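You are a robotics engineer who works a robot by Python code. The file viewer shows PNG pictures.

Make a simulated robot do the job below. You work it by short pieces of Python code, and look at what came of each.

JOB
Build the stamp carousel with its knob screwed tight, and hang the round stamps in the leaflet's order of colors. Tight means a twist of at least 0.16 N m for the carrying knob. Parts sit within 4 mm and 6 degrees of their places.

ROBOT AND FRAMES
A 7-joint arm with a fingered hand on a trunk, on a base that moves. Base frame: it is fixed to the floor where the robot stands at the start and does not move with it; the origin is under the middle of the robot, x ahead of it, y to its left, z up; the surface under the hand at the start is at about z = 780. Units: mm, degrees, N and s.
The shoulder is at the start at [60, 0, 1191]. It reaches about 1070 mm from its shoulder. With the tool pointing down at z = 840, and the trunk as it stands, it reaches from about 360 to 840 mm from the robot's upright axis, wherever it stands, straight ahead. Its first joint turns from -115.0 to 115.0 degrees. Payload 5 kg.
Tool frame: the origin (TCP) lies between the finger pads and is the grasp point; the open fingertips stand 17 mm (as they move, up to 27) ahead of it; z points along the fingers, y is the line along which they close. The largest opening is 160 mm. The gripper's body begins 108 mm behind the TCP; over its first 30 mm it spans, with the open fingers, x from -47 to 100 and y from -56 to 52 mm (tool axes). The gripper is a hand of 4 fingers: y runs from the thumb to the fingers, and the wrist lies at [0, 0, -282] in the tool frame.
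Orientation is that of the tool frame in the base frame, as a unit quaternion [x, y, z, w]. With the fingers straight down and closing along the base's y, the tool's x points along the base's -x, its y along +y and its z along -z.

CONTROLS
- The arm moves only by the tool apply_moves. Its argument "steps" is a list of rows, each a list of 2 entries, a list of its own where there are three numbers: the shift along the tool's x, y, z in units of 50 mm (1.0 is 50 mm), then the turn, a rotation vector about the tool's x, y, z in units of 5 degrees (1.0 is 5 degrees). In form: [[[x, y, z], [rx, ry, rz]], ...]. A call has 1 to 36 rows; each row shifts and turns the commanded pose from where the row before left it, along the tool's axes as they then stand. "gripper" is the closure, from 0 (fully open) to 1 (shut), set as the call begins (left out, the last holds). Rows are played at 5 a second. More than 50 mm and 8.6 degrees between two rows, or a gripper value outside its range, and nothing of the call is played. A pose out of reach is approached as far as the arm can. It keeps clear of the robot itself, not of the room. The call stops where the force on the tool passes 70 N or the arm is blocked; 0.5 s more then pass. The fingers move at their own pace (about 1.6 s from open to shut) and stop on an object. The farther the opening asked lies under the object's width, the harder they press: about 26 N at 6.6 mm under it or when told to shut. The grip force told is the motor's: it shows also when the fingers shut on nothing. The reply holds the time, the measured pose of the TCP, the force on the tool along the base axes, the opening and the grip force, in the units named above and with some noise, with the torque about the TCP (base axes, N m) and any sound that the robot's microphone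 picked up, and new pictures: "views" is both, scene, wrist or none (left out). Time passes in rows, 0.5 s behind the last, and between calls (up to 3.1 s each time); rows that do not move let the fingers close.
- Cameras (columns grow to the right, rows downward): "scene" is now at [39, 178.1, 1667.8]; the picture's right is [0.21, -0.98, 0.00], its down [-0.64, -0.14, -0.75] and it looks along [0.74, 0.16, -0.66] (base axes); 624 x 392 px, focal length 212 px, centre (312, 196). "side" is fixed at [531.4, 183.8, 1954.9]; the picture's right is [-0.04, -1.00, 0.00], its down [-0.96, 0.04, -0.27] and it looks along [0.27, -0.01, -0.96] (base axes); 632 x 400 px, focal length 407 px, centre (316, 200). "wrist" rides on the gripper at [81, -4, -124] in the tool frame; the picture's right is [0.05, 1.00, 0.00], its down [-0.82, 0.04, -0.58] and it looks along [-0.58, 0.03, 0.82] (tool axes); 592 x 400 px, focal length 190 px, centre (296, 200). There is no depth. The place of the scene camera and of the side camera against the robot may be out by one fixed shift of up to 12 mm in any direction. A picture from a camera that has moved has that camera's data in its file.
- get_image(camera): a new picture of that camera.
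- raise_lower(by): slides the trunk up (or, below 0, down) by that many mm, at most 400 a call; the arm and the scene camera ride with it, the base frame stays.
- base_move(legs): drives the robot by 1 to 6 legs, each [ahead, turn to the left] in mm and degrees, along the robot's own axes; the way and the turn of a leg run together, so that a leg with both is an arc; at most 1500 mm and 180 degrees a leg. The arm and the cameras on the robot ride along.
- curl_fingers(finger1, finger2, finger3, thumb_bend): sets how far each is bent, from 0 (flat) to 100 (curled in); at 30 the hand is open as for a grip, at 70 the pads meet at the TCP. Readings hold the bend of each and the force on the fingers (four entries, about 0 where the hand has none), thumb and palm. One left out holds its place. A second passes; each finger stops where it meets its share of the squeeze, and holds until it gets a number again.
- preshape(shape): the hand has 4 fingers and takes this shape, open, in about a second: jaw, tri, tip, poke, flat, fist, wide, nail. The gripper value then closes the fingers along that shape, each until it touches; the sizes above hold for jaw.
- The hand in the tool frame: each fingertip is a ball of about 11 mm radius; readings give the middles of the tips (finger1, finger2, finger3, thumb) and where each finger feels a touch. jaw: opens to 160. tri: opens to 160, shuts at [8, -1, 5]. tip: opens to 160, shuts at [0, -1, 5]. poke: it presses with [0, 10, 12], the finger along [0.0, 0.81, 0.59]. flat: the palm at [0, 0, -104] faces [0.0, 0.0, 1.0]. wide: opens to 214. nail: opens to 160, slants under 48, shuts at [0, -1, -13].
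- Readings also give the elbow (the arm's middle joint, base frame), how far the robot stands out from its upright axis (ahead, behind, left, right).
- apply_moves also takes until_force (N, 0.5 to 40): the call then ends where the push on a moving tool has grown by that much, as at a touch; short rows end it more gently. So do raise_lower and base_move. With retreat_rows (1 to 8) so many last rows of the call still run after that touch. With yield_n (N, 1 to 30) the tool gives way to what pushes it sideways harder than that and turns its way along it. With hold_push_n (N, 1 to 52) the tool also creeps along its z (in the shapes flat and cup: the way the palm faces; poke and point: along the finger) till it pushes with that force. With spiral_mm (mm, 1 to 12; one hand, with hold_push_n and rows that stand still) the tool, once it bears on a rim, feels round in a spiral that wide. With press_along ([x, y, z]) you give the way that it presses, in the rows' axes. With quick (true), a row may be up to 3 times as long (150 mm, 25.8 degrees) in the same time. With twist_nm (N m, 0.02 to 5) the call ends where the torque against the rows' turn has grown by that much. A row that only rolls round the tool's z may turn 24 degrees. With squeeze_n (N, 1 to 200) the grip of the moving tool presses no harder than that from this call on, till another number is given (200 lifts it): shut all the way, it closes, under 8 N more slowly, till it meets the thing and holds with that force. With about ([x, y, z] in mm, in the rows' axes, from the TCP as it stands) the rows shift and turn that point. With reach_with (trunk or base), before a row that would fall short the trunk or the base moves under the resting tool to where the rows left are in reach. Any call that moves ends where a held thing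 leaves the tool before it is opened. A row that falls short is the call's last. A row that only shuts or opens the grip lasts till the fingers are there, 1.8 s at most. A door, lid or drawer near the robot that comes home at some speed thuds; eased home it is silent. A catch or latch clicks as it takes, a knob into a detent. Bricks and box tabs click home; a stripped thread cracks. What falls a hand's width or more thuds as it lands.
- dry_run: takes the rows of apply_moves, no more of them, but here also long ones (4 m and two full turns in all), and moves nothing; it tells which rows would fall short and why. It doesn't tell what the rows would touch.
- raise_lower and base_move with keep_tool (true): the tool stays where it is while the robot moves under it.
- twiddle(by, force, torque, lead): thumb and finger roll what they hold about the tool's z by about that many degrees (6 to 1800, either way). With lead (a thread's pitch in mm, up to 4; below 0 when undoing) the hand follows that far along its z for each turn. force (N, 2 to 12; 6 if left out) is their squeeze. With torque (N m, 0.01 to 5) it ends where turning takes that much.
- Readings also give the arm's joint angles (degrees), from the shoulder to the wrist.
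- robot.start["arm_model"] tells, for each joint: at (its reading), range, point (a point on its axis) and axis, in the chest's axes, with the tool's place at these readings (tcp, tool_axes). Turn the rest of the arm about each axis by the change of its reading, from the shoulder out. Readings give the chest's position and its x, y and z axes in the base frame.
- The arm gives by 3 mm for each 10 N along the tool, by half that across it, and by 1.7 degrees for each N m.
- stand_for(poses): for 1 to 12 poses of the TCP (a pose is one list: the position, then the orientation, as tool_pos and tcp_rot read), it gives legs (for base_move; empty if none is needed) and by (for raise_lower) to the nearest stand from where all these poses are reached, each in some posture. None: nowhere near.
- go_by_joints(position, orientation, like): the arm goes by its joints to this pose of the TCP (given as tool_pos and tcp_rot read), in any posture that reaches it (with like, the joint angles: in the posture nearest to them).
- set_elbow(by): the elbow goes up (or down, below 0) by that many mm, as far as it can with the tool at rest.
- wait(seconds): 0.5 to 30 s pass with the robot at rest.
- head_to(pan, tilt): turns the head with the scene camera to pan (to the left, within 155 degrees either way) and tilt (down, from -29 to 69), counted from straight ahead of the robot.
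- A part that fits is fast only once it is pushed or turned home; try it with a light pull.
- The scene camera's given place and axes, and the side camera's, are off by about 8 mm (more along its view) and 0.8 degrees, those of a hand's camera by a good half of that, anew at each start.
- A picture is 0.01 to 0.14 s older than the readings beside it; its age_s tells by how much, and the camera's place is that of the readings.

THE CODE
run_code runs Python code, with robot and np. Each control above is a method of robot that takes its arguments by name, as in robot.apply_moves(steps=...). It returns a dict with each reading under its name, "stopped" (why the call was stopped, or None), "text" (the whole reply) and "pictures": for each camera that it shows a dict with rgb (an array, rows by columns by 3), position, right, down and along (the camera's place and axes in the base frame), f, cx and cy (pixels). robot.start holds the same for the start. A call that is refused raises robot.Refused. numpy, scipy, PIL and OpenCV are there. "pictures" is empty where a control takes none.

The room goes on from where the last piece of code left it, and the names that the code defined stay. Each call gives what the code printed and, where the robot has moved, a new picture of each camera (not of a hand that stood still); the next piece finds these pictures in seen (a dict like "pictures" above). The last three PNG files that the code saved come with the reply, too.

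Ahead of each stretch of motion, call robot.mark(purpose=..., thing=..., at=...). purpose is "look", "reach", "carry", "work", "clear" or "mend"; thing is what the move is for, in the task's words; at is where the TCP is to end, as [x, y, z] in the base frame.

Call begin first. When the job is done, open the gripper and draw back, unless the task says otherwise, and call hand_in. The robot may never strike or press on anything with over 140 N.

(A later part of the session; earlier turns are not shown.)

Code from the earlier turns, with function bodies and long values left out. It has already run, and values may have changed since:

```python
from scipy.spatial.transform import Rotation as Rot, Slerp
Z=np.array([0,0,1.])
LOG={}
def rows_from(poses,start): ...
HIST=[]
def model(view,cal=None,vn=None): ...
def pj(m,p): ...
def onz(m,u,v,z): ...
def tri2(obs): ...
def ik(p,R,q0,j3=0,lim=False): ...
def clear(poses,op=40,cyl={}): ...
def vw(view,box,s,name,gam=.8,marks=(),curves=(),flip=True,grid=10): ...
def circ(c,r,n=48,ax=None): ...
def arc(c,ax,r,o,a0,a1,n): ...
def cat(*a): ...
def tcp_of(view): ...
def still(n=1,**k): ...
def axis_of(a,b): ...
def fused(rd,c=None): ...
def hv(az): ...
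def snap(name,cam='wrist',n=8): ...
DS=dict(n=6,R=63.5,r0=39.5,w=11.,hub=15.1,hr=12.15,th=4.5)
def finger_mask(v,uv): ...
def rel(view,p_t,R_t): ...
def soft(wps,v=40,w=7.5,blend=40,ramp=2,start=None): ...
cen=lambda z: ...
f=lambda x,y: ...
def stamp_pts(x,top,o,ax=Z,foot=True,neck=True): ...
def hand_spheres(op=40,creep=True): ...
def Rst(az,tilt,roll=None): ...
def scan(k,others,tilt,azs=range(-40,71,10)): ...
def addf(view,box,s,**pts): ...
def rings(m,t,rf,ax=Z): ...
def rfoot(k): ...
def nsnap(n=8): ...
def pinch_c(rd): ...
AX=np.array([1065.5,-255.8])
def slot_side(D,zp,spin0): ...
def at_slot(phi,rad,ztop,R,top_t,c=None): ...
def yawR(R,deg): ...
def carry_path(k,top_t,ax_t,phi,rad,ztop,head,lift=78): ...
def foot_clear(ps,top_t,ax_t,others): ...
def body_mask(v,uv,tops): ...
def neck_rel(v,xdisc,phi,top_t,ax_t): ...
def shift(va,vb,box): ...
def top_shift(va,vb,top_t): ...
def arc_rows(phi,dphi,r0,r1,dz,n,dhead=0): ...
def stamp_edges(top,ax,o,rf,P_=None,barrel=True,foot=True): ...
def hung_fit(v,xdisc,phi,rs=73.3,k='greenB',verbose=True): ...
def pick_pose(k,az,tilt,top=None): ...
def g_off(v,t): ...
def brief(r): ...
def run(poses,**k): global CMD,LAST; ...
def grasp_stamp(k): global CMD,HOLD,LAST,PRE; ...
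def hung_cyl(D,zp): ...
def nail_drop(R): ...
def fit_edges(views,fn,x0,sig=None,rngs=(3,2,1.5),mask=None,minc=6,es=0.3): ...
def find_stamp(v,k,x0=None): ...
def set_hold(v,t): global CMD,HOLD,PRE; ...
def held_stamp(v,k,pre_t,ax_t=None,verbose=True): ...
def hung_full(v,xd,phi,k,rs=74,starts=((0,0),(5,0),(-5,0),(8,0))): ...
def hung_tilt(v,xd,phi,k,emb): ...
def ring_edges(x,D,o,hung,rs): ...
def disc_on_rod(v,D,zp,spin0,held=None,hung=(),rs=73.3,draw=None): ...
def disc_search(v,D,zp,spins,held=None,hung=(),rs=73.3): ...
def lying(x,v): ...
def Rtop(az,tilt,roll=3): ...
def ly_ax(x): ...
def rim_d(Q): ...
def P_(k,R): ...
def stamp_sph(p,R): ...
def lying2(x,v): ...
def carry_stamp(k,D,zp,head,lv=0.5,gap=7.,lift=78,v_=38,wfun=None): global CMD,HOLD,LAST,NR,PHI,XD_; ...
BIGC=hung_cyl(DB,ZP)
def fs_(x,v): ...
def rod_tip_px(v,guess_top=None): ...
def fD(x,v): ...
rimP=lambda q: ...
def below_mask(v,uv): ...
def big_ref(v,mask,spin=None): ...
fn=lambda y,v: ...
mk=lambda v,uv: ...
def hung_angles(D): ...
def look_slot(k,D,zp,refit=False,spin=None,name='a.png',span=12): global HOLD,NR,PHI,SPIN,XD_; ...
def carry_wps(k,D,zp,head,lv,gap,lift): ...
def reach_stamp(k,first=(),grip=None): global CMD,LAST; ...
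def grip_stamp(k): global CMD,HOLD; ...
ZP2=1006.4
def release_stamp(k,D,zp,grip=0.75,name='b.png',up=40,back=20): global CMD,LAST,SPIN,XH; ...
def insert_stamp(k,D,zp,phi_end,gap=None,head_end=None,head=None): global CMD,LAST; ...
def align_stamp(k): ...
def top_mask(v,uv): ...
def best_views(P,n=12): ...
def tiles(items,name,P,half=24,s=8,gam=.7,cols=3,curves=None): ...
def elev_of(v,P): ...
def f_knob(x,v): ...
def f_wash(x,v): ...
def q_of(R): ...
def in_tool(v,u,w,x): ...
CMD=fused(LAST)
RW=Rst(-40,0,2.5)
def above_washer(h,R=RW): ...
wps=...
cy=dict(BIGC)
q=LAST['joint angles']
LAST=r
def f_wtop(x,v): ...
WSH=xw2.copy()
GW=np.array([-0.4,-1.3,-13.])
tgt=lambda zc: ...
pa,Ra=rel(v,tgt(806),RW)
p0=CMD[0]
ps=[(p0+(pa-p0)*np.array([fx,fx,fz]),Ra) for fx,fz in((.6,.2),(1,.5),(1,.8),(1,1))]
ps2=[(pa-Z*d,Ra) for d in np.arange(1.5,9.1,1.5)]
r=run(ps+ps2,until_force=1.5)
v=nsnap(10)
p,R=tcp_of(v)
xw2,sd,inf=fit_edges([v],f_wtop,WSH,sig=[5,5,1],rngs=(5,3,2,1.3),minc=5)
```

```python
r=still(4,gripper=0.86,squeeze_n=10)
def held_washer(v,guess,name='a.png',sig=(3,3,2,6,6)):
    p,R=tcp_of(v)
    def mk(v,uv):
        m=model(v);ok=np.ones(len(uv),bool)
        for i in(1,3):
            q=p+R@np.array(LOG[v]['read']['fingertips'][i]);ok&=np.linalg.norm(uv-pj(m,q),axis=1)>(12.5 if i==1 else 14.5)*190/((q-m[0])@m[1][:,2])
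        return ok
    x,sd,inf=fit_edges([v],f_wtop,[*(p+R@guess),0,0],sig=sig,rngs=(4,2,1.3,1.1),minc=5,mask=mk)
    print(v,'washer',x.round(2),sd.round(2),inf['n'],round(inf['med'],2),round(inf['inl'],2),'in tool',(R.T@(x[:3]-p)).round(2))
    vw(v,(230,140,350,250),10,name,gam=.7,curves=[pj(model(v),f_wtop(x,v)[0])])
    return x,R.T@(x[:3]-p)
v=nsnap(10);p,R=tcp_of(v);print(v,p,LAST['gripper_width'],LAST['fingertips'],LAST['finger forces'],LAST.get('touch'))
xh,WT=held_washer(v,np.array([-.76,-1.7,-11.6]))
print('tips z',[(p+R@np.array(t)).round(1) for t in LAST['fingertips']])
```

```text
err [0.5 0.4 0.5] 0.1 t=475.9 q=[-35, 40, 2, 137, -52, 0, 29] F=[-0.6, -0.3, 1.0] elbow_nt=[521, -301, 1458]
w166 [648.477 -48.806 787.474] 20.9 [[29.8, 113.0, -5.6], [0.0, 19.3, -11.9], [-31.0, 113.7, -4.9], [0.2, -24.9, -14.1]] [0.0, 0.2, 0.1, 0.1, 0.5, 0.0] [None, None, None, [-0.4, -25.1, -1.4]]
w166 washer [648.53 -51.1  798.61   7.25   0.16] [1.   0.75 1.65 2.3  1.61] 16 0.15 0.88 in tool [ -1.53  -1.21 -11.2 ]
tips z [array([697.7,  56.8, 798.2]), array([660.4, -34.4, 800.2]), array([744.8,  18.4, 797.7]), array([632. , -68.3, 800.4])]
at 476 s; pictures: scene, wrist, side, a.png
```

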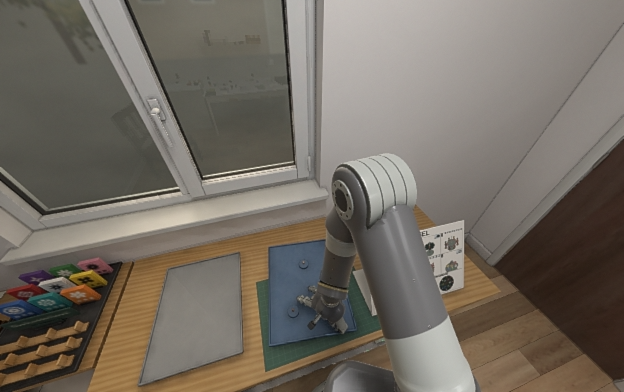

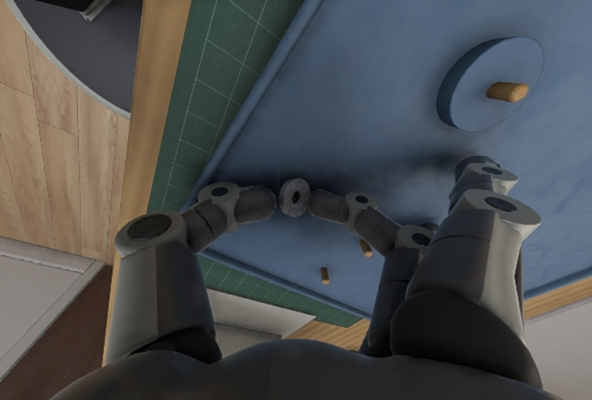

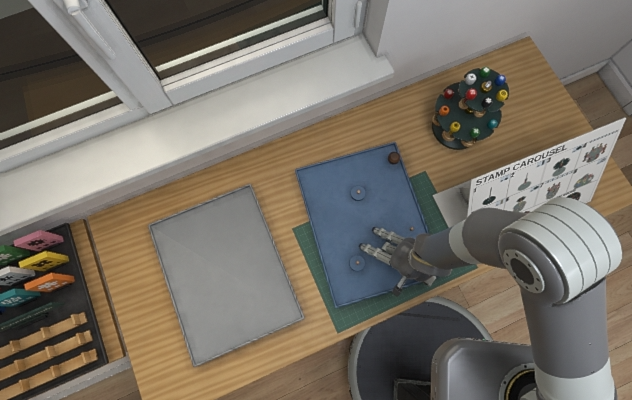

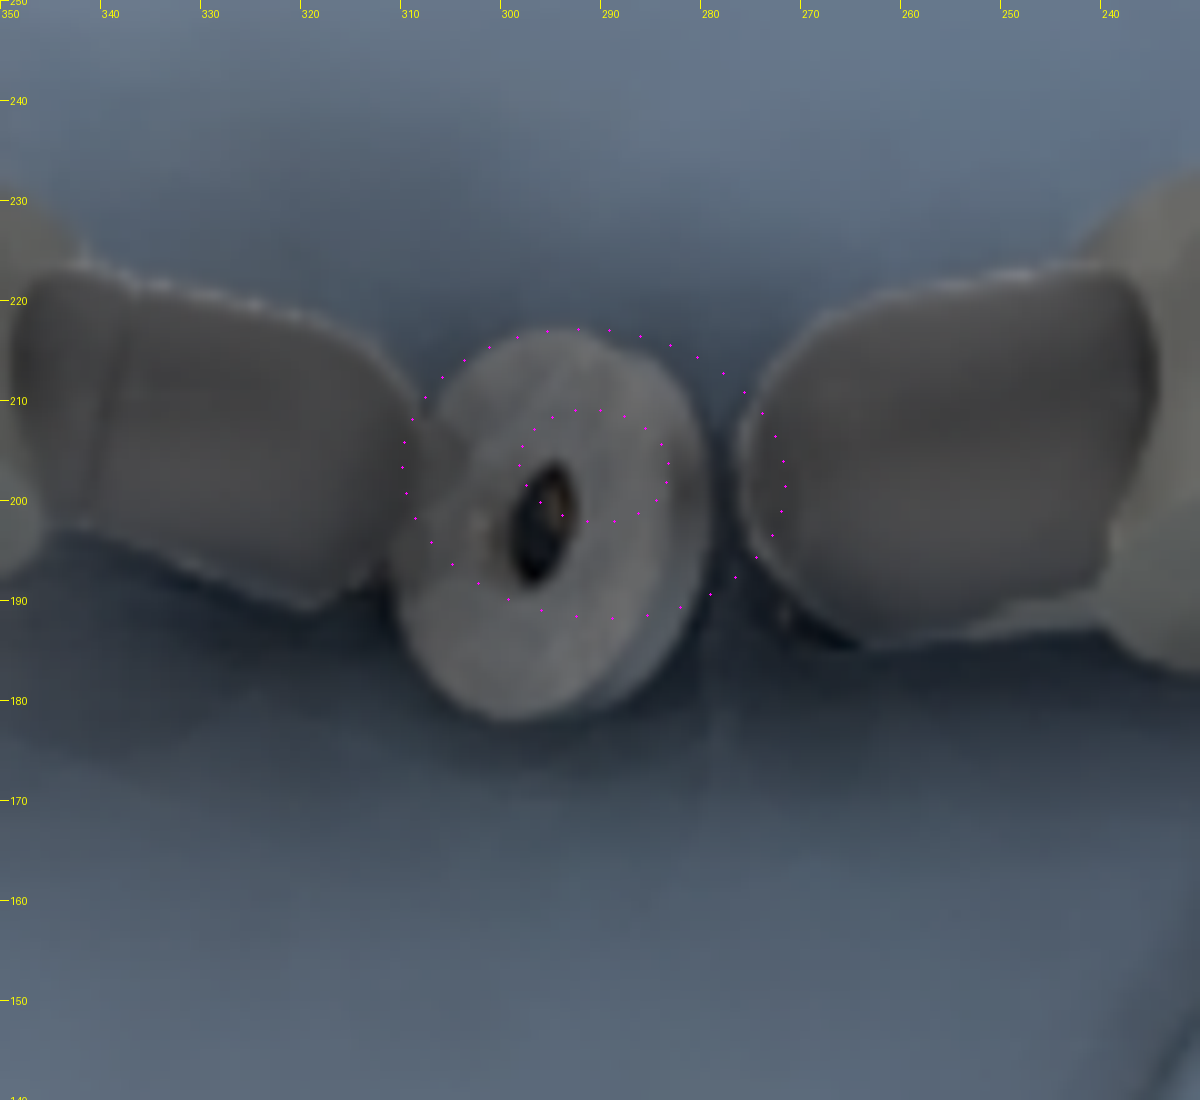

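```python
v='w166';p,R=tcp_of(v);m=model(v)
def axw(a,b,R=R):
    # washer axis from two turns (deg) about the tool's x and y, starting from the tool's -z
    return R@Rot.from_rotvec(np.radians([a,b,0])).as_matrix()@np.array([0,0,-1.])
def f_wfull(x,v,th=4.2):
    o=model(v)[0];c=np.array(x[:3]);ax=axw(x[3],x[4])
    return cat(arc(c,ax,14.2,o,0,350,36),arc(c-ax*x[5],ax,14.4,o,-75,75,16),arc(c-ax*x[5],ax,5.4,o,125,235,6),arc(c,ax,5.46,o,-55,55,6))
def mk(v,uv):
    ok=np.ones(len(uv),bool);m=model(v);p,R=tcp_of(v)
    for i in(1,3):
        q=p+R@np.array(LOG[v]['read']['fingertips'][i]);ok&=np.linalg.norm(uv-pj(m,q),axis=1)>(12.5 if i==1 else 13.5)*190/((q-m[0])@m[1][:,2])
    return ok
best=[]
for a in(40,50,60):
  for b in(-10,0,10):
    for zz in(-12,-8):
        c0=onz(m,297,197.5,p[2]-zz)
        x,sd,inf=fit_edges([v],f_wfull,[*c0,a,b,4.2],sig=[4,4,4,15,15,.7],rngs=(4,2,1.3,1.1),minc=4,mask=mk)
        best.append((inf['n']*inf['inl']-20*inf['med'],x,sd,inf))
best.sort(key=lambda z:-z[0])
for s_,x,sd,inf in best[:4]:print(round(s_,1),x.round(1),sd.round(1),inf['n'],inf['med'],'tool',(R.T@(x[:3]-p)).round(1))
x=best[0][1];XW=x
vw(v,(250,160,340,235),13,'a.png',gam=.55,curves=[pj(m,f_wfull(x,v)[0])])
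ax=axw(x[3],x[4]);print('axis',ax,'tilt',np.degrees(np.arccos(ax[2])))
C=np.vstack([circ(x[:3],14.3,72,ax),circ(x[:3]-ax*x[5],14.3,72,ax)]);print('lowest',C[C[:,2].argmin()],R.T@(C[C[:,2].argmin()]-p),'highest',C[C[:,2].argmax()],R.T@(C[C[:,2].argmax()]-p))
print('peg top in tool',R.T@(np.array([647.5,-50.9,799])-p))
snap('s11','side',8);vw('s11',(370,230,440,290),14,'b.png',gam=.7)
```

```text
48.1 [648.7 -44.5 797.2  44.8 -20.4   4.1] [0.5 0.3 0.9 1.  1.  0.2] 50 0.09544094052590066 tool [ 2.6  3.9 -9.5]
48.1 [648.7 -44.5 797.2  44.8 -20.3   4.1] [0.5 0.3 0.9 1.  1.  0.2] 50 0.09687952891889814 tool [ 2.6  3.9 -9.6]
48.1 [648.7 -44.4 797.2  44.9 -20.3   4.1] [0.5 0.3 0.9 1.  1.  0.2] 50 0.09723016659736336 tool [ 2.6  3.9 -9.6]
48.0 [648.7 -44.4 797.2  44.9 -20.4   4.1] [0.5 0.3 0.9 1.  1.  0.2] 50 0.09901399127886693 tool [ 2.6  3.9 -9.6]
axis [0.18  0.708 0.683] tilt 46.904005343926265
lowest [650.004 -37.829 783.923] [5.861 9.239 3.966] highest [646.648 -54.016 807.625] [ -1.972  -4.243 -20.363]
peg top in tool [ -0.614  -1.702 -11.615]
at 476 s; pictures: a.png, b.png
```

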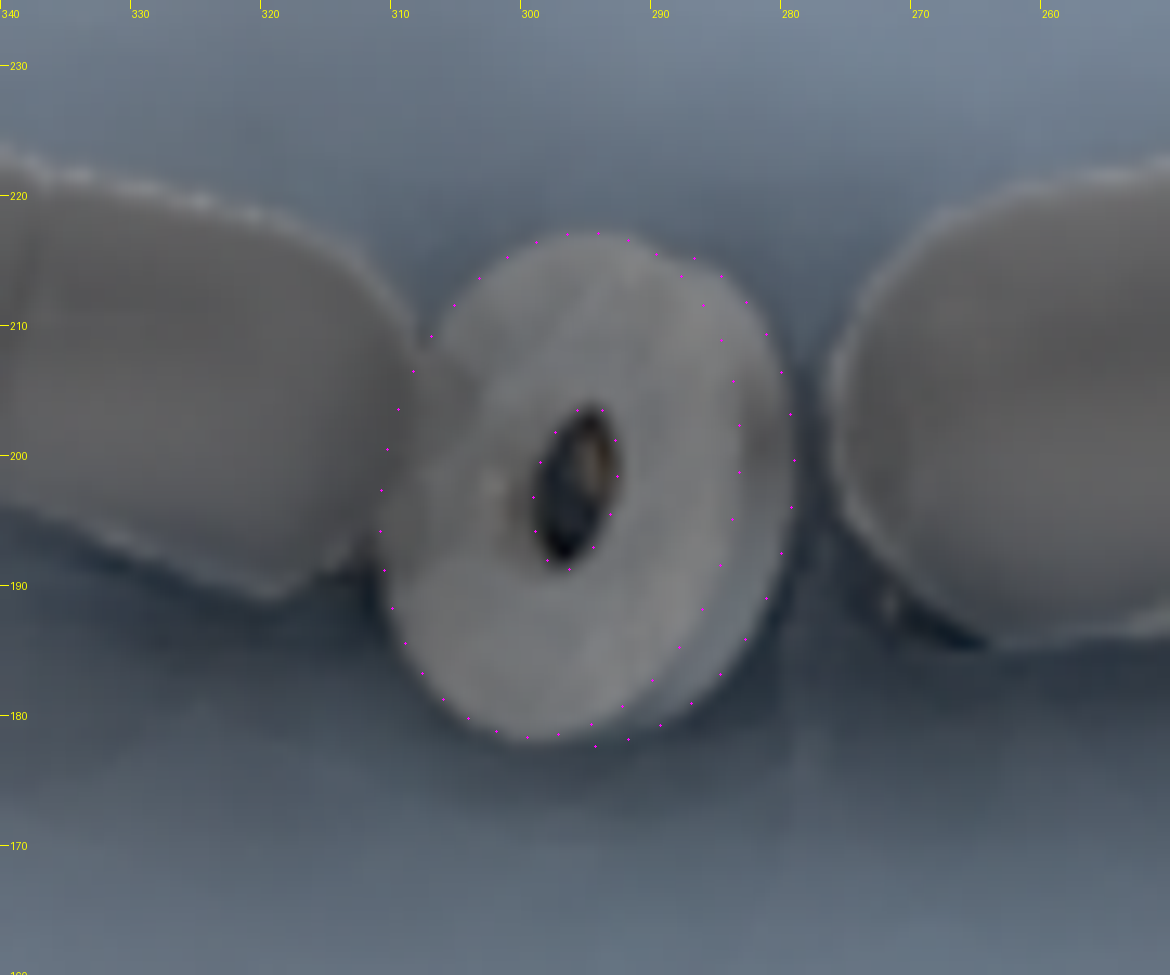

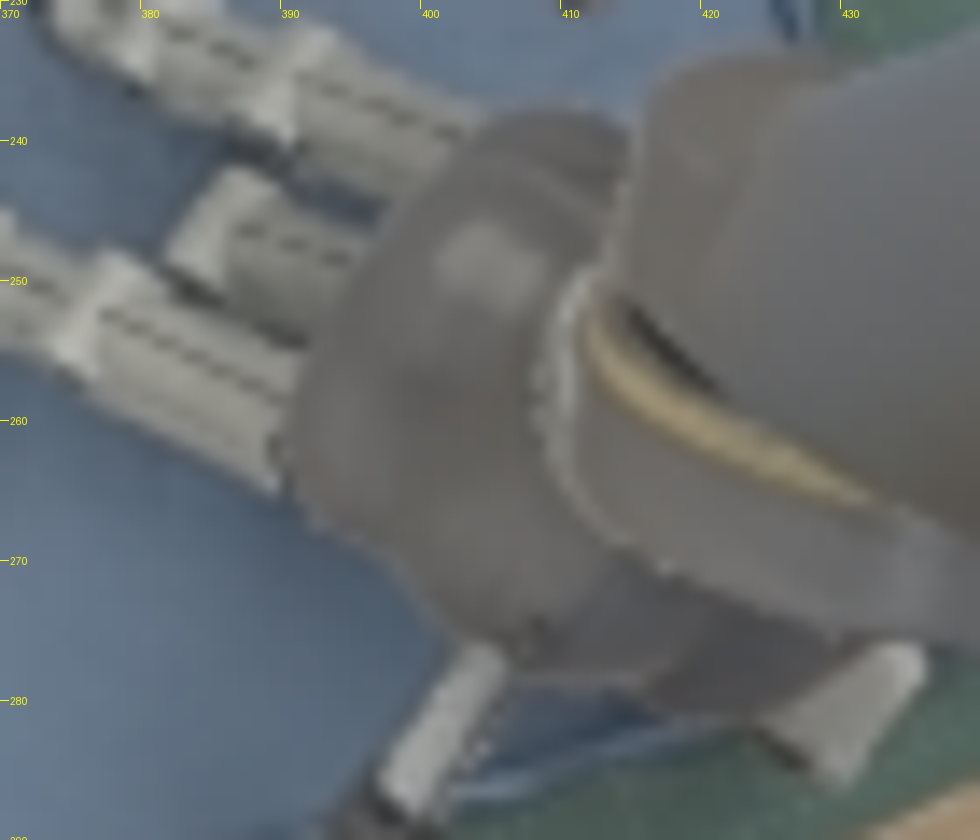

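```python
robot.mark(purpose='mend',thing='washer that tipped on its peg',at=CMD[0].round().tolist())
r=still(2,gripper=0.76)
v=nsnap(10);p,R=tcp_of(v);print(v,p,LAST['gripper_width'],LAST['fingertips'],LAST['finger forces'],LAST.get('touch'))
vw(v,(230,140,350,250),10,'a.png',gam=.55)
```

```text
err [0.3 0.2 0.5] 0.1 t=477.2 q=[-34, 40, 2, 137, -52, 1, 29] F=[-0.8, -0.3, -0.4] elbow_nt=[518, -303, 1459]
w167 [648.375 -48.663 787.555] 36.4 [[29.7, 124.7, -13.9], [0.0, 30.1, -10.6], [-29.2, 124.5, -13.8], [-0.3, -31.4, -13.9]] [0.0, 0.1, 0.0, 0.0, 0.3, 0.1] None
at 477 s; pictures: scene, wrist, side, a.png
```

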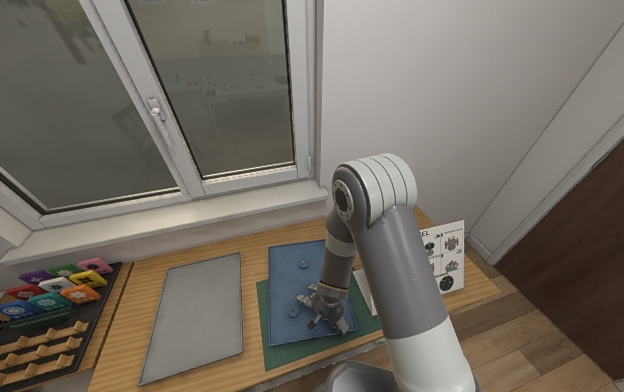

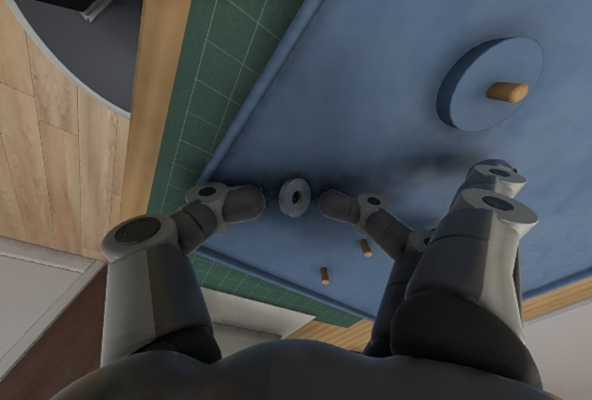

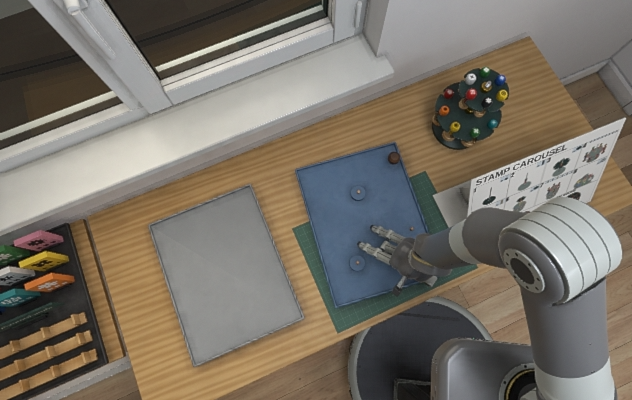

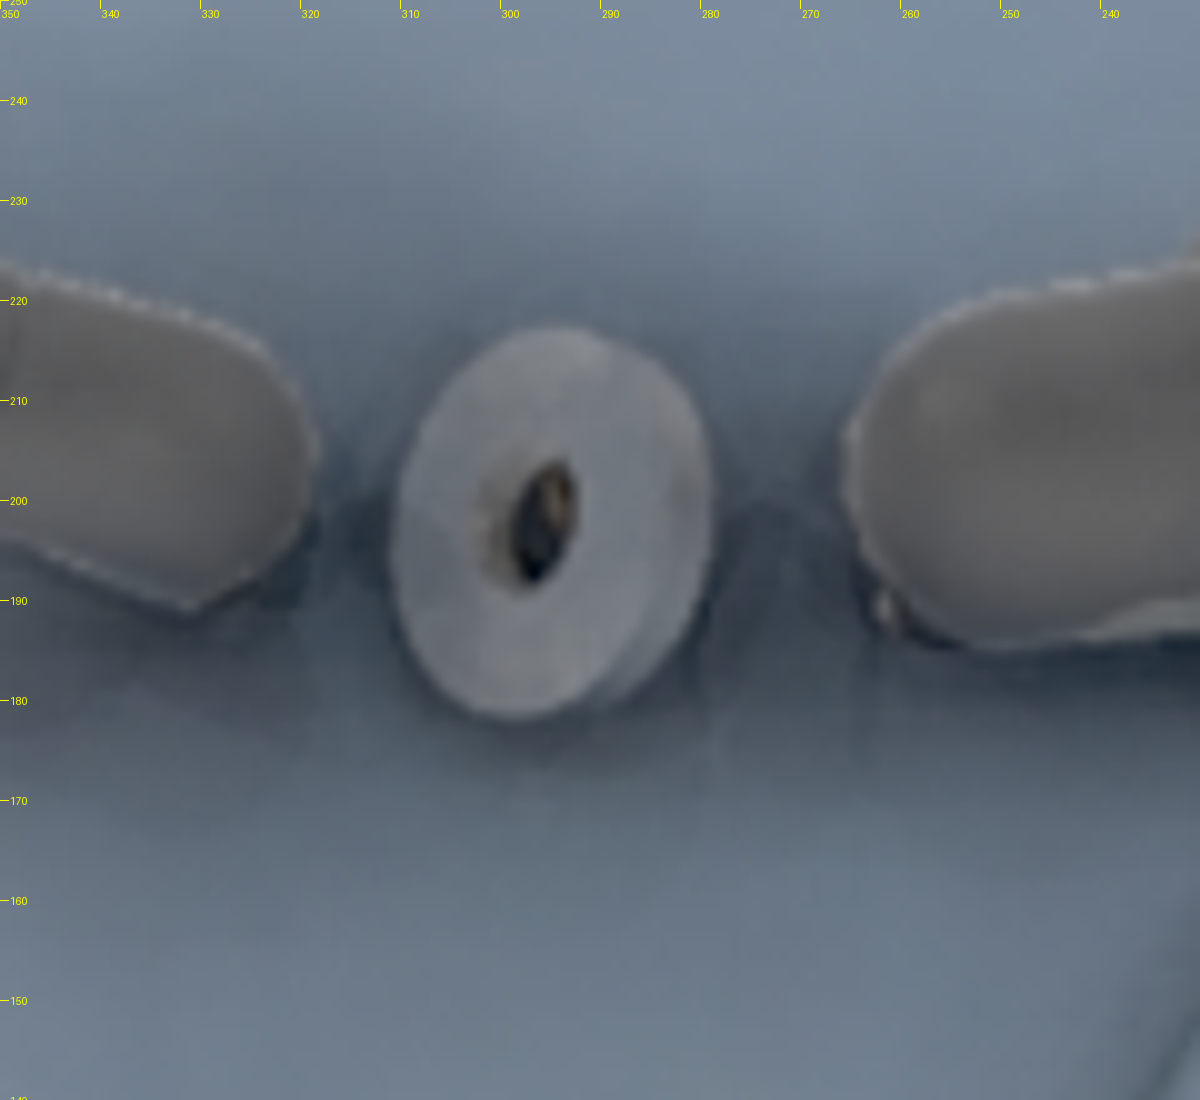

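```python
def axw2(t,a): return Z*np.cos(np.radians(t))+hv(a)*np.sin(np.radians(t))
WR=dict(ro=14.1,rb=14.4,th=4.2)
def f_wl(x,v,bore=True):
    # x: mid-plane centre, tilt, azimuth the top faces
    o=model(v)[0];ax=axw2(x[3],x[4]);c=np.array(x[:3])+ax*WR['th']/2
    d=(o-c)/np.linalg.norm(o-c);off=np.degrees(np.arccos(d@ax))
    L_=[arc(c,ax,WR['ro'],o,0,350,36)]
    L_+=[arc(c-ax*WR['th'],ax,WR['rb'],o,-70,70,16),arc(c-ax*WR['th'],ax,5.4,o,130,230,6),arc(c,ax,5.46,o,-50,50,6)]
    return cat(*L_)
# shape from the flat views
def f_cal(x,v):
    o=model(v)[0];c=np.array(x[:3]) if v=='w165' else np.array(x[3:6]);
    return cat(arc(c,Z,x[6],o,0,350,36),arc(c,Z,x[9],o,0,340,18),arc(c-Z*x[8],Z,x[7],o,-60,60,14))
xc,sd,inf=fit_edges(['w165','w4'],f_cal,[647.5,-50.9,799.1,648.5,-51.2,799.1,14.0,14.4,4.2,5.46],sig=[2,2,.3,2,2,.3,1,.2,1,1],rngs=(1.5,1.2,1.1),minc=3);print(xc.round(2),sd.round(2),inf['n'],inf['med'])
for v in('w166','w167'):
    x,sd,inf=fit_edges([v],f_wl,[647.2,-45,798,47,76],sig=[4,4,4,10,10],rngs=(3,2,1.3,1.1),minc=3,mask=mk);ax=axw2(*x[3:])
    print(v,x.round(2),sd.round(2),inf['n'],round(inf['med'],2),'lowest',x[2]-14.4*np.sin(np.radians(x[3]))-2.1*ax[2])
XW=x
vw(v,(250,160,340,235),13,'a.png',gam=.55,curves=[pj(model(v),f_wl(x,v)[0])])
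vw('w165',(250,160,340,235),13,'b.png',gam=.55,curves=[pj(model('w165'),f_cal(xc,'w165')[0])])
```

```text
[647.52 -50.89 799.08 648.54 -51.13 799.07  14.01  14.26   3.48   5.31] [0.18 0.15 0.28 0.07 0.36 0.28 0.06 0.18 0.26 0.08] 121 0.09565358918750481
w166 [648.01 -45.69 796.32  47.02  75.94] [0.47 0.31 0.78 0.87 1.21] 50 0.1 lowest 784.3491883310526
w167 [648.01 -45.74 796.33  46.27  75.86] [0.47 0.31 0.79 0.83 1.06] 58 0.1 lowest 784.4700285651192
at 477 s; pictures: a.png, b.png
```

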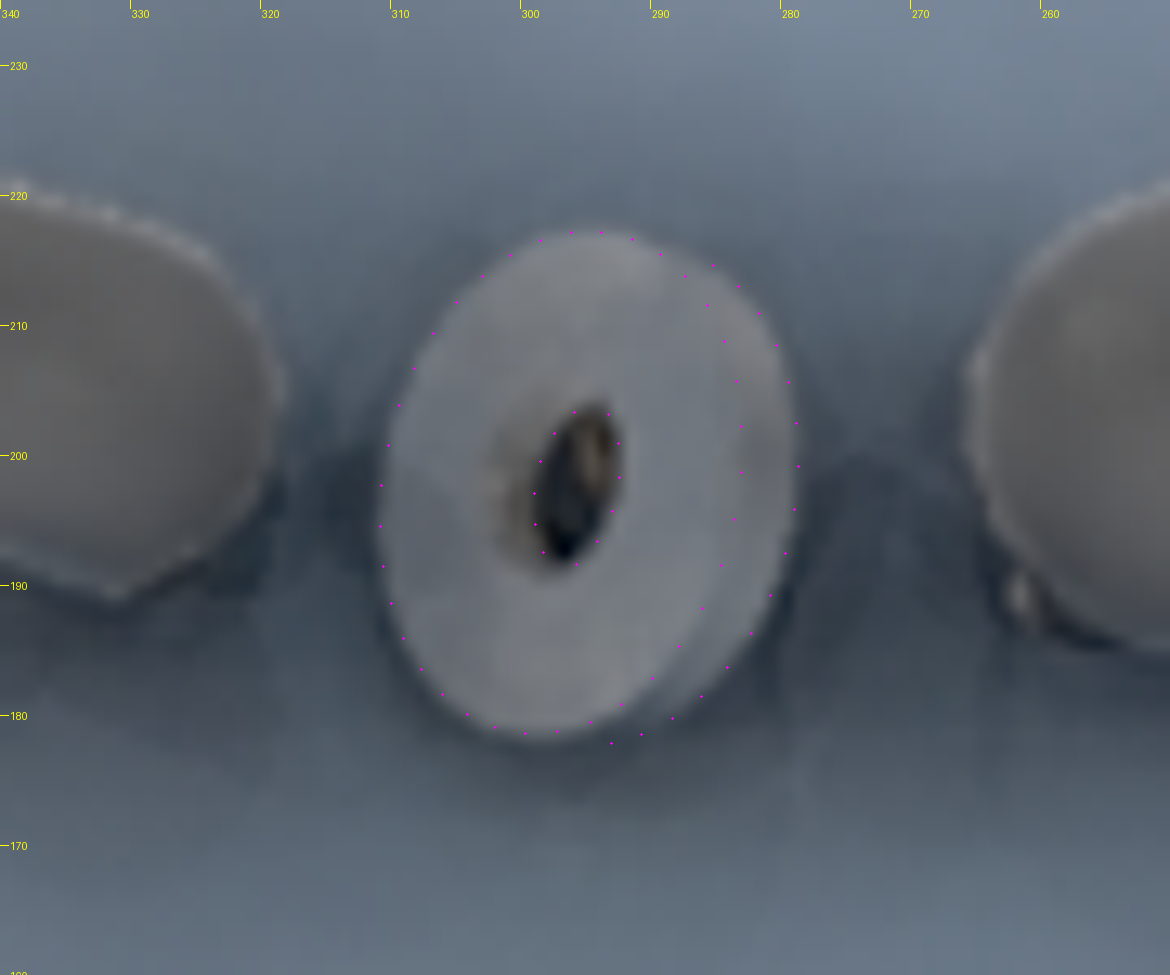

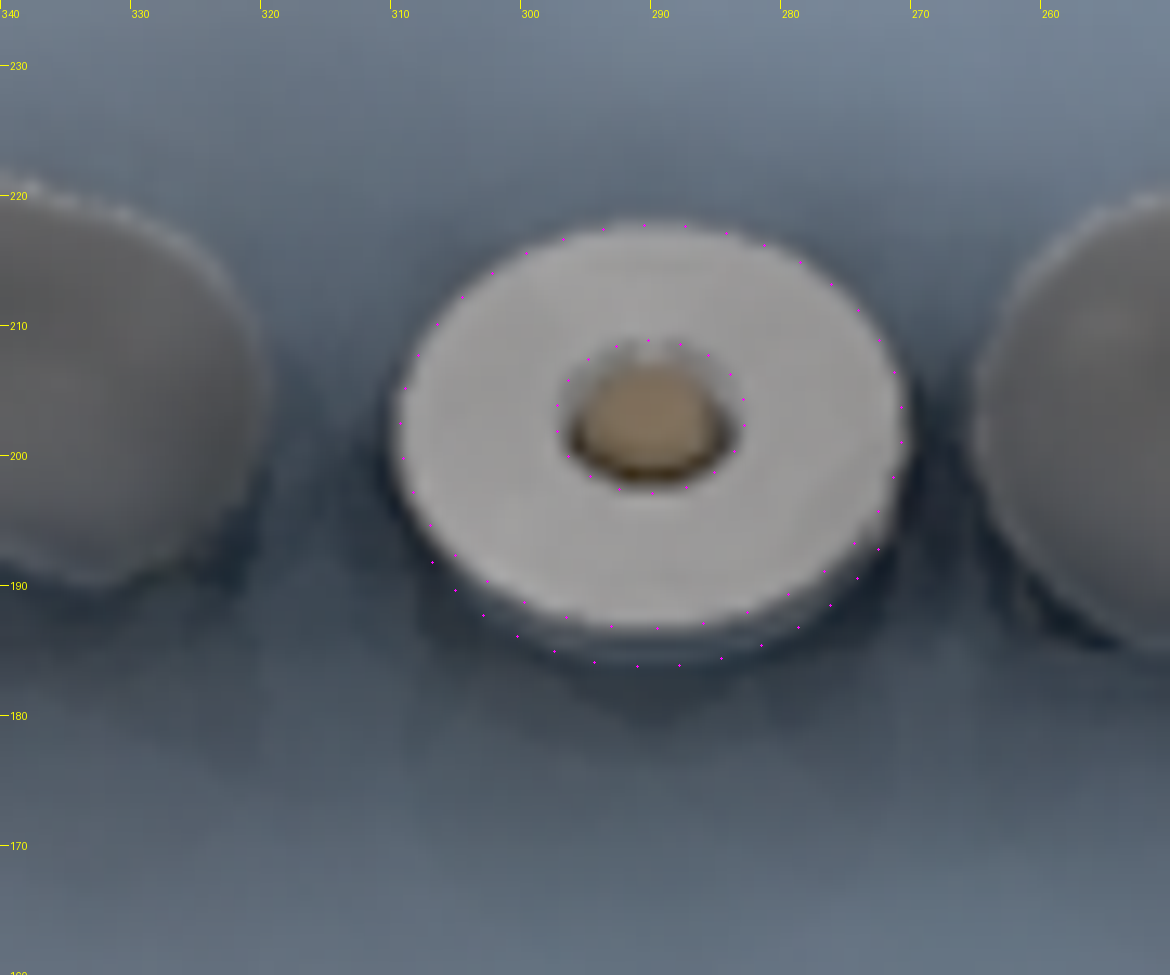

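```python
WR.update(ro=14.0,rb=14.2,th=4.0)
WC=np.array([647.2,-45.0,798.0]);RW2=Rtop(76,0,2.5);GW=np.array([-0.2,-1.3,-13.])
def pads_at(c,R): return np.array(c)-R@GW
p0,R0=CMD
c1=WC-hv(76)*2
wps=[(p0+Z*14,R0),(pads_at([*c1[:2],820],RW2),RW2),(pads_at([*c1[:2],809],RW2),RW2)]
wps.insert(1,(pads_at([*c1[:2],821],yawR(R0,-20)),yawR(R0,-20)))
ps=soft(wps,v=12,w=7,blend=8);print(len(ps),robot.dry_run(steps=rows_from(ps,CMD))['text'])
for p,R in ps:print((p+R@GW).round(1),round(np.degrees(np.arctan2(R[1,1],R[0,1]))),end=' | ')
print(clear(ps,42,{}))
robot.mark(purpose='mend',thing='washer leaning on its peg: pinch it anew across its level diameter',at=pads_at([*c1[:2],800],RW2).round().tolist())
r=run(ps,gripper=0.745)
v=nsnap(10);p,R=tcp_of(v);print(v,p,LAST['gripper_width'],LAST['fingertips'],LAST['finger forces'],LAST.get('touch'))
x,sd,inf=fit_edges([v],f_wl,[*WC,46.5,76],sig=[4,4,4,3,3],rngs=(4,2,1.3,1.1),minc=3,mask=mk);print(v,x.round(2),sd.round(2),inf['n'],round(inf['med'],2))
vw(v,(230,140,350,250),10,'a.png',gam=.55,curves=[pj(model(v),f_wl(x,v)[0])])
```

```text
13 every row is in reach
fingertips at the last pose, as now bent (base frame): [[777.0, -48.0, 817.0], [678.0, -54.0, 808.0], [762.0, -106.0, 816.0], [618.0, -39.0, 809.0]]
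[647.  -50.  803.3] 50 | [647.  -50.  810.7] 50 | [646.9 -49.  816.8] 43 | [646.8 -47.9 819. ] 36 | [646.7 -47.1 820.7] 29 | [646.6 -47.  820.8] 22 | [646.6 -47.  820.7] 15 | [646.6 -47.  820.5] 8 | [646.6 -47.  820.3] 1 | [646.6 -47.  820.2] -6 | [646.7 -46.9 818.1] -13 | [646.7 -46.9 811.5] -14 | [646.7 -46.9 809. ] -14 | {}
 err [ 0.4 -0.   0.6] 0.3 t=480.1 q=[-40, 39, -2, 137, -18, 4, 62] F=[0.5, -0.3, 0.4] elbow_nt=[507, -278, 1469]
w168 [649.552 -46.981 796.038] 38.6 [[29.7, 124.7, -13.9], [0.0, 30.1, -10.6], [-29.2, 124.5, -13.8], [0.6, -32.9, -13.7]] [0.0, 0.0, 0.0, 0.1, 0.0, 0.1] None
w168 [646.96 -45.5  797.3   41.89  76.6 ] [0.11 0.37 0.52 1.76 2.4 ] 64 0.16
at 480 s; pictures: scene, wrist, side, a.png
```

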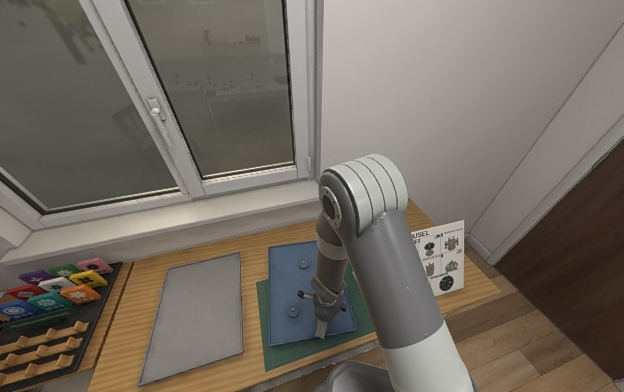

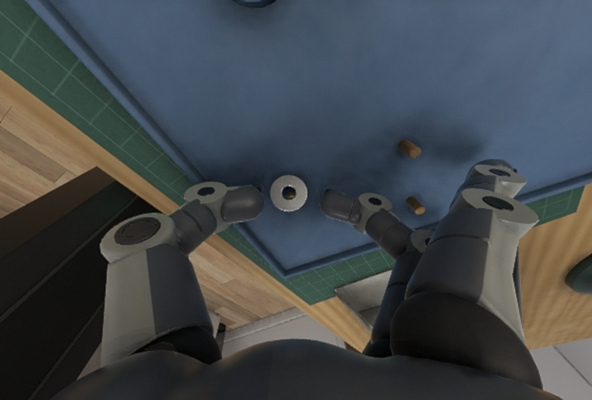

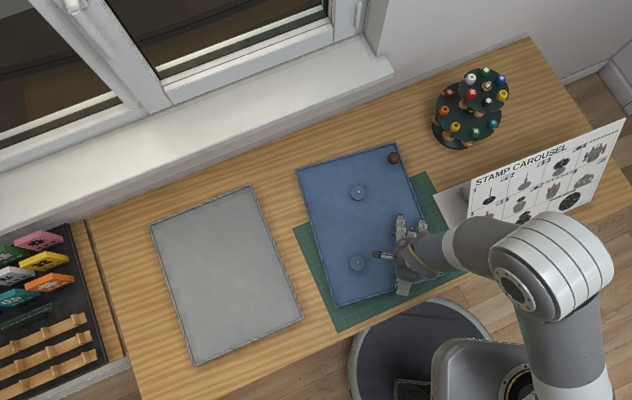

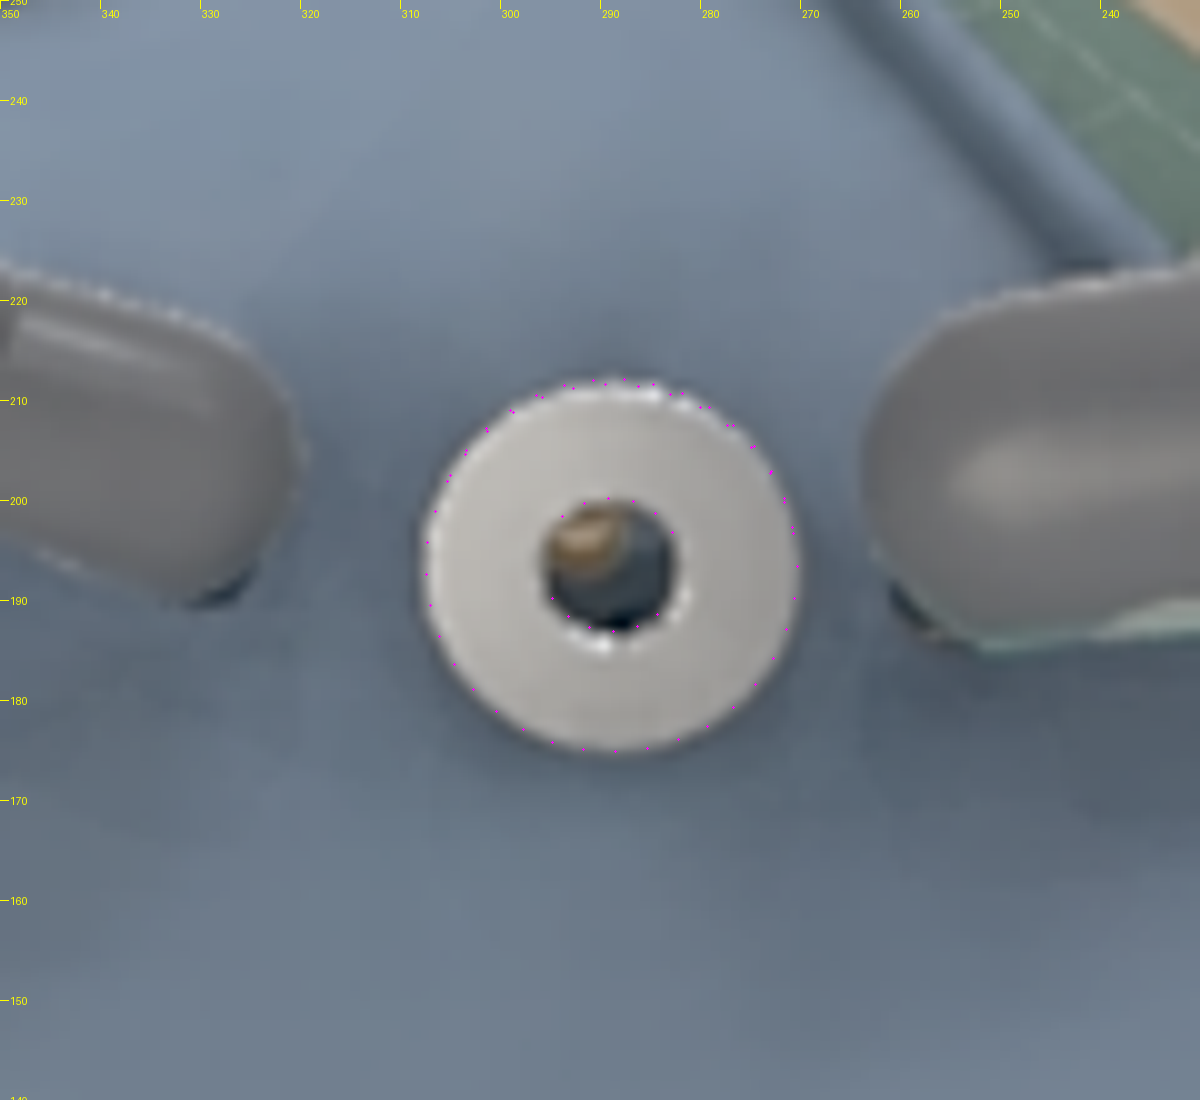

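```python
x,sd,inf=fit_edges(['w167','w168'],f_wl,[647.1,-45.3,797.5,46,76],sig=[4,4,4,5,5],rngs=(2,1.3,1.1),minc=3,mask=mk);print(x.round(2),sd.round(2),inf['n'],round(inf['med'],2))
XW=x;ax=axw2(*x[3:]);print('lowest',x[2]-14.2*np.sin(np.radians(x[3]))-2*ax[2])
p,R=tcp_of('w168');print('tool',R.T@(x[:3]-p),'axis',R.T@ax)
for v in('w164','w165','w166','w167','w168'):
    p,R=tcp_of(v);print(v,p.round(2),[(p+R@np.array(LOG[v]['read']['fingertips'][i]))[2].round(1) for i in(1,3)])
ft=np.array([[h['fingertips'][1],h['fingertips'][3]] for h in HIST if h.get('shape')=='nail']);print(ft.mean(0),ft.std(0))
vw('w168',(390,130,440,225),10,'a.png',gam=.6);vw('w167',(310,230,385,295),12,'b.png',gam=.6)
```

```text
[647.07 -45.13 797.91  45.76  74.98] [0.07 0.08 0.13 0.69 0.82] 122 0.14
lowest 786.3368811017124
tool [ 1.192 -2.773 -1.993] axis [ 0.714  0.043 -0.699]
w164 [649.71 -50.95 826.1 ] [np.float64(838.8), np.float64(838.8)]
w165 [648.32 -48.71 787.56] [np.float64(800.4), np.float64(800.8)]
w166 [648.48 -48.81 787.47] [np.float64(800.2), np.float64(800.4)]
w167 [648.38 -48.66 787.55] [np.float64(799.5), np.float64(800.0)]
w168 [649.55 -46.98 796.04] [np.float64(807.9), np.float64(808.3)]
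[[ -0.261  24.391 -12.052]
 [ -0.243 -28.409 -14.135]] [[0.297 6.448 0.656]
 [0.379 4.711 0.533]]
at 480 s; pictures: a.png, b.png
```

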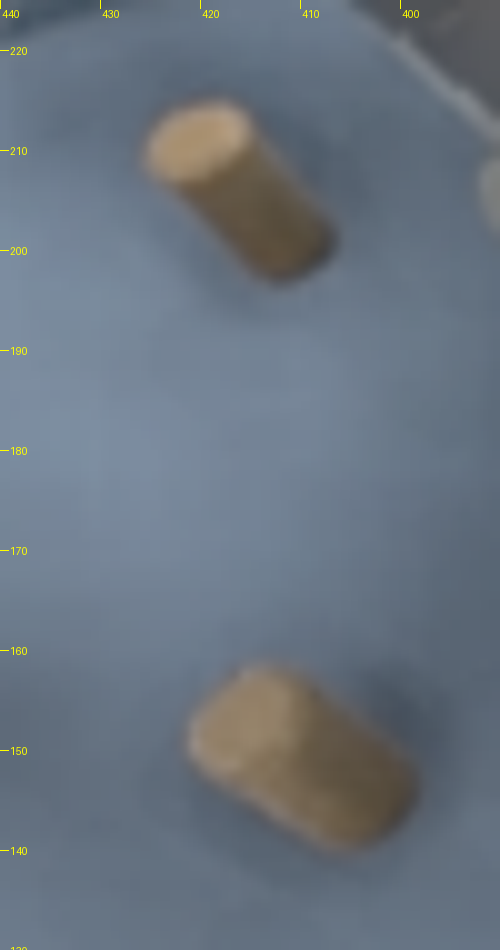

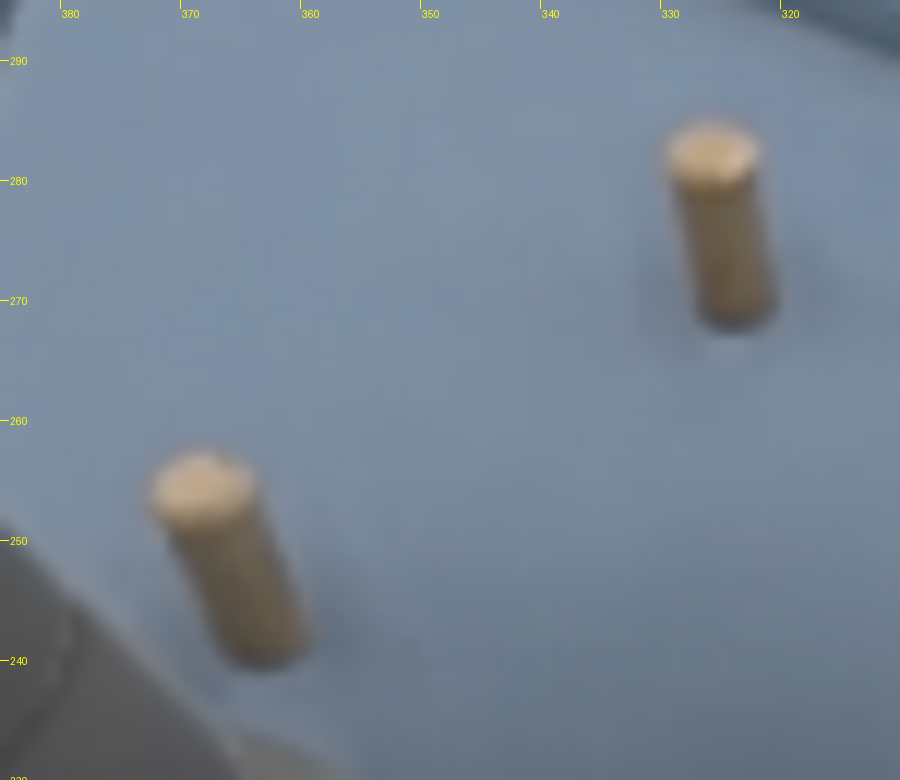

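```python
print('pegs',tri2([('w167',368.3,254.2),('w168',414.8,152.5)]),tri2([('w167',325.6,282.4),('w168',420.2,211)]))
GW=np.array([-0.25,-1.4,-13.1]);WC=XW[:3].copy();WAX=axw2(*XW[3:])
def pad_target(zc):
    dz=zc-WC[2];return WC+Z*dz-hv(XW[4])*dz/np.tan(np.radians(XW[3]))
RW2=Rtop(75.5,0,2.5)
pt=pads_at(pad_target(800.6),RW2);print(pt,[ (pt+RW2@np.array(t)).round(1) for t in([30,113,-5],[-30,113,-5],[30,125,-14],[-30,125,-14],[30,100,-22],[-30,100,-22])])
pa,Ra=rel('w168',pt,RW2);p0=CMD[0]
ps=[(p0+(pa-p0)*np.array([fx,fx,fz]),Ra) for fx,fz in((.6,.35),(1,.7),(1,.9),(1,1))]
r=run(ps,until_force=2)
def wl_look(name='a.png',sig=(1.5,1.5,.3,1,1.5)):
    v=nsnap(10);p,R=tcp_of(v)
    x,sd,inf=fit_edges([v],f_wl,XW,sig=sig,rngs=(3,2,1.3,1.1),minc=3,mask=mk);ax=axw2(*x[3:]);up=np.cross(ax,np.cross(Z,ax));up/=np.linalg.norm(up)
    print(v,p.round(1),x.round(2),sd.round(2),inf['n'],round(inf['med'],2))
    for nm,t in(('finger',[-.25,LAST['fingertips'][1][1],-12.05]),('thumb',[-.25,LAST['fingertips'][3][1],-14.1])):
        d=p+R@np.array(t)-x[:3];print('  ',nm,'normal %.1f up-slope %.1f along %.1f'%(d@ax,d@up,d@R[:,1]))
    print('  ',LAST['gripper_width'],LAST['fingertips'],LAST['finger forces'],LAST.get('touch'))
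    vw(v,(230,150,350,250),10,name,gam=.55,curves=[pj(model(v),f_wl(x,v)[0])]);return x
x=wl_look()
```

```text
pegs [735.68  -29.561 801.831] [748.684 -83.29  802.11 ]
[648.359 -47.912 787.574] [array([765. , -47.1, 797.5]), array([ 749.9, -105.2,  797.5]), array([776.2, -50. , 807. ]), array([ 761.2, -108.1,  807. ]), array([751.7, -43.6, 813.9]), array([ 736.6, -101.7,  813.9])]
!! stopped/short: stopped in row 4: the force on the tool changed by as much as was asked; the commanded pose now lies on the row's line, as far along as the tool got err [-0.1 -0.5  2.6] 0.2 t=481.4 q=[-40, 40, -1, 137, -18, 2, 62] F=[1.0, 0.6, 0.5] elbow_nt=[516, -281, 1464]
w169 [647.4 -48.8 790.1] [646.42 -45.76 797.86  45.1   74.97] [0.09 0.2  0.26 0.91 1.3 ] 62 0.15
   finger normal 1.9 up-slope 5.8 along 31.5
   thumb normal 1.2 up-slope 5.9 along -31.5
   38.6 [[29.7, 124.7, -13.9], [0.0, 30.1, -10.6], [-29.2, 124.5, -13.8], [0.6, -32.9, -13.7]] [0.0, 0.0, 0.1, 0.1, 0.9, 0.1] [None, None, None, [-2.4, -60.1, -7.9]]
at 481 s; pictures: scene, wrist, side, a.png
```

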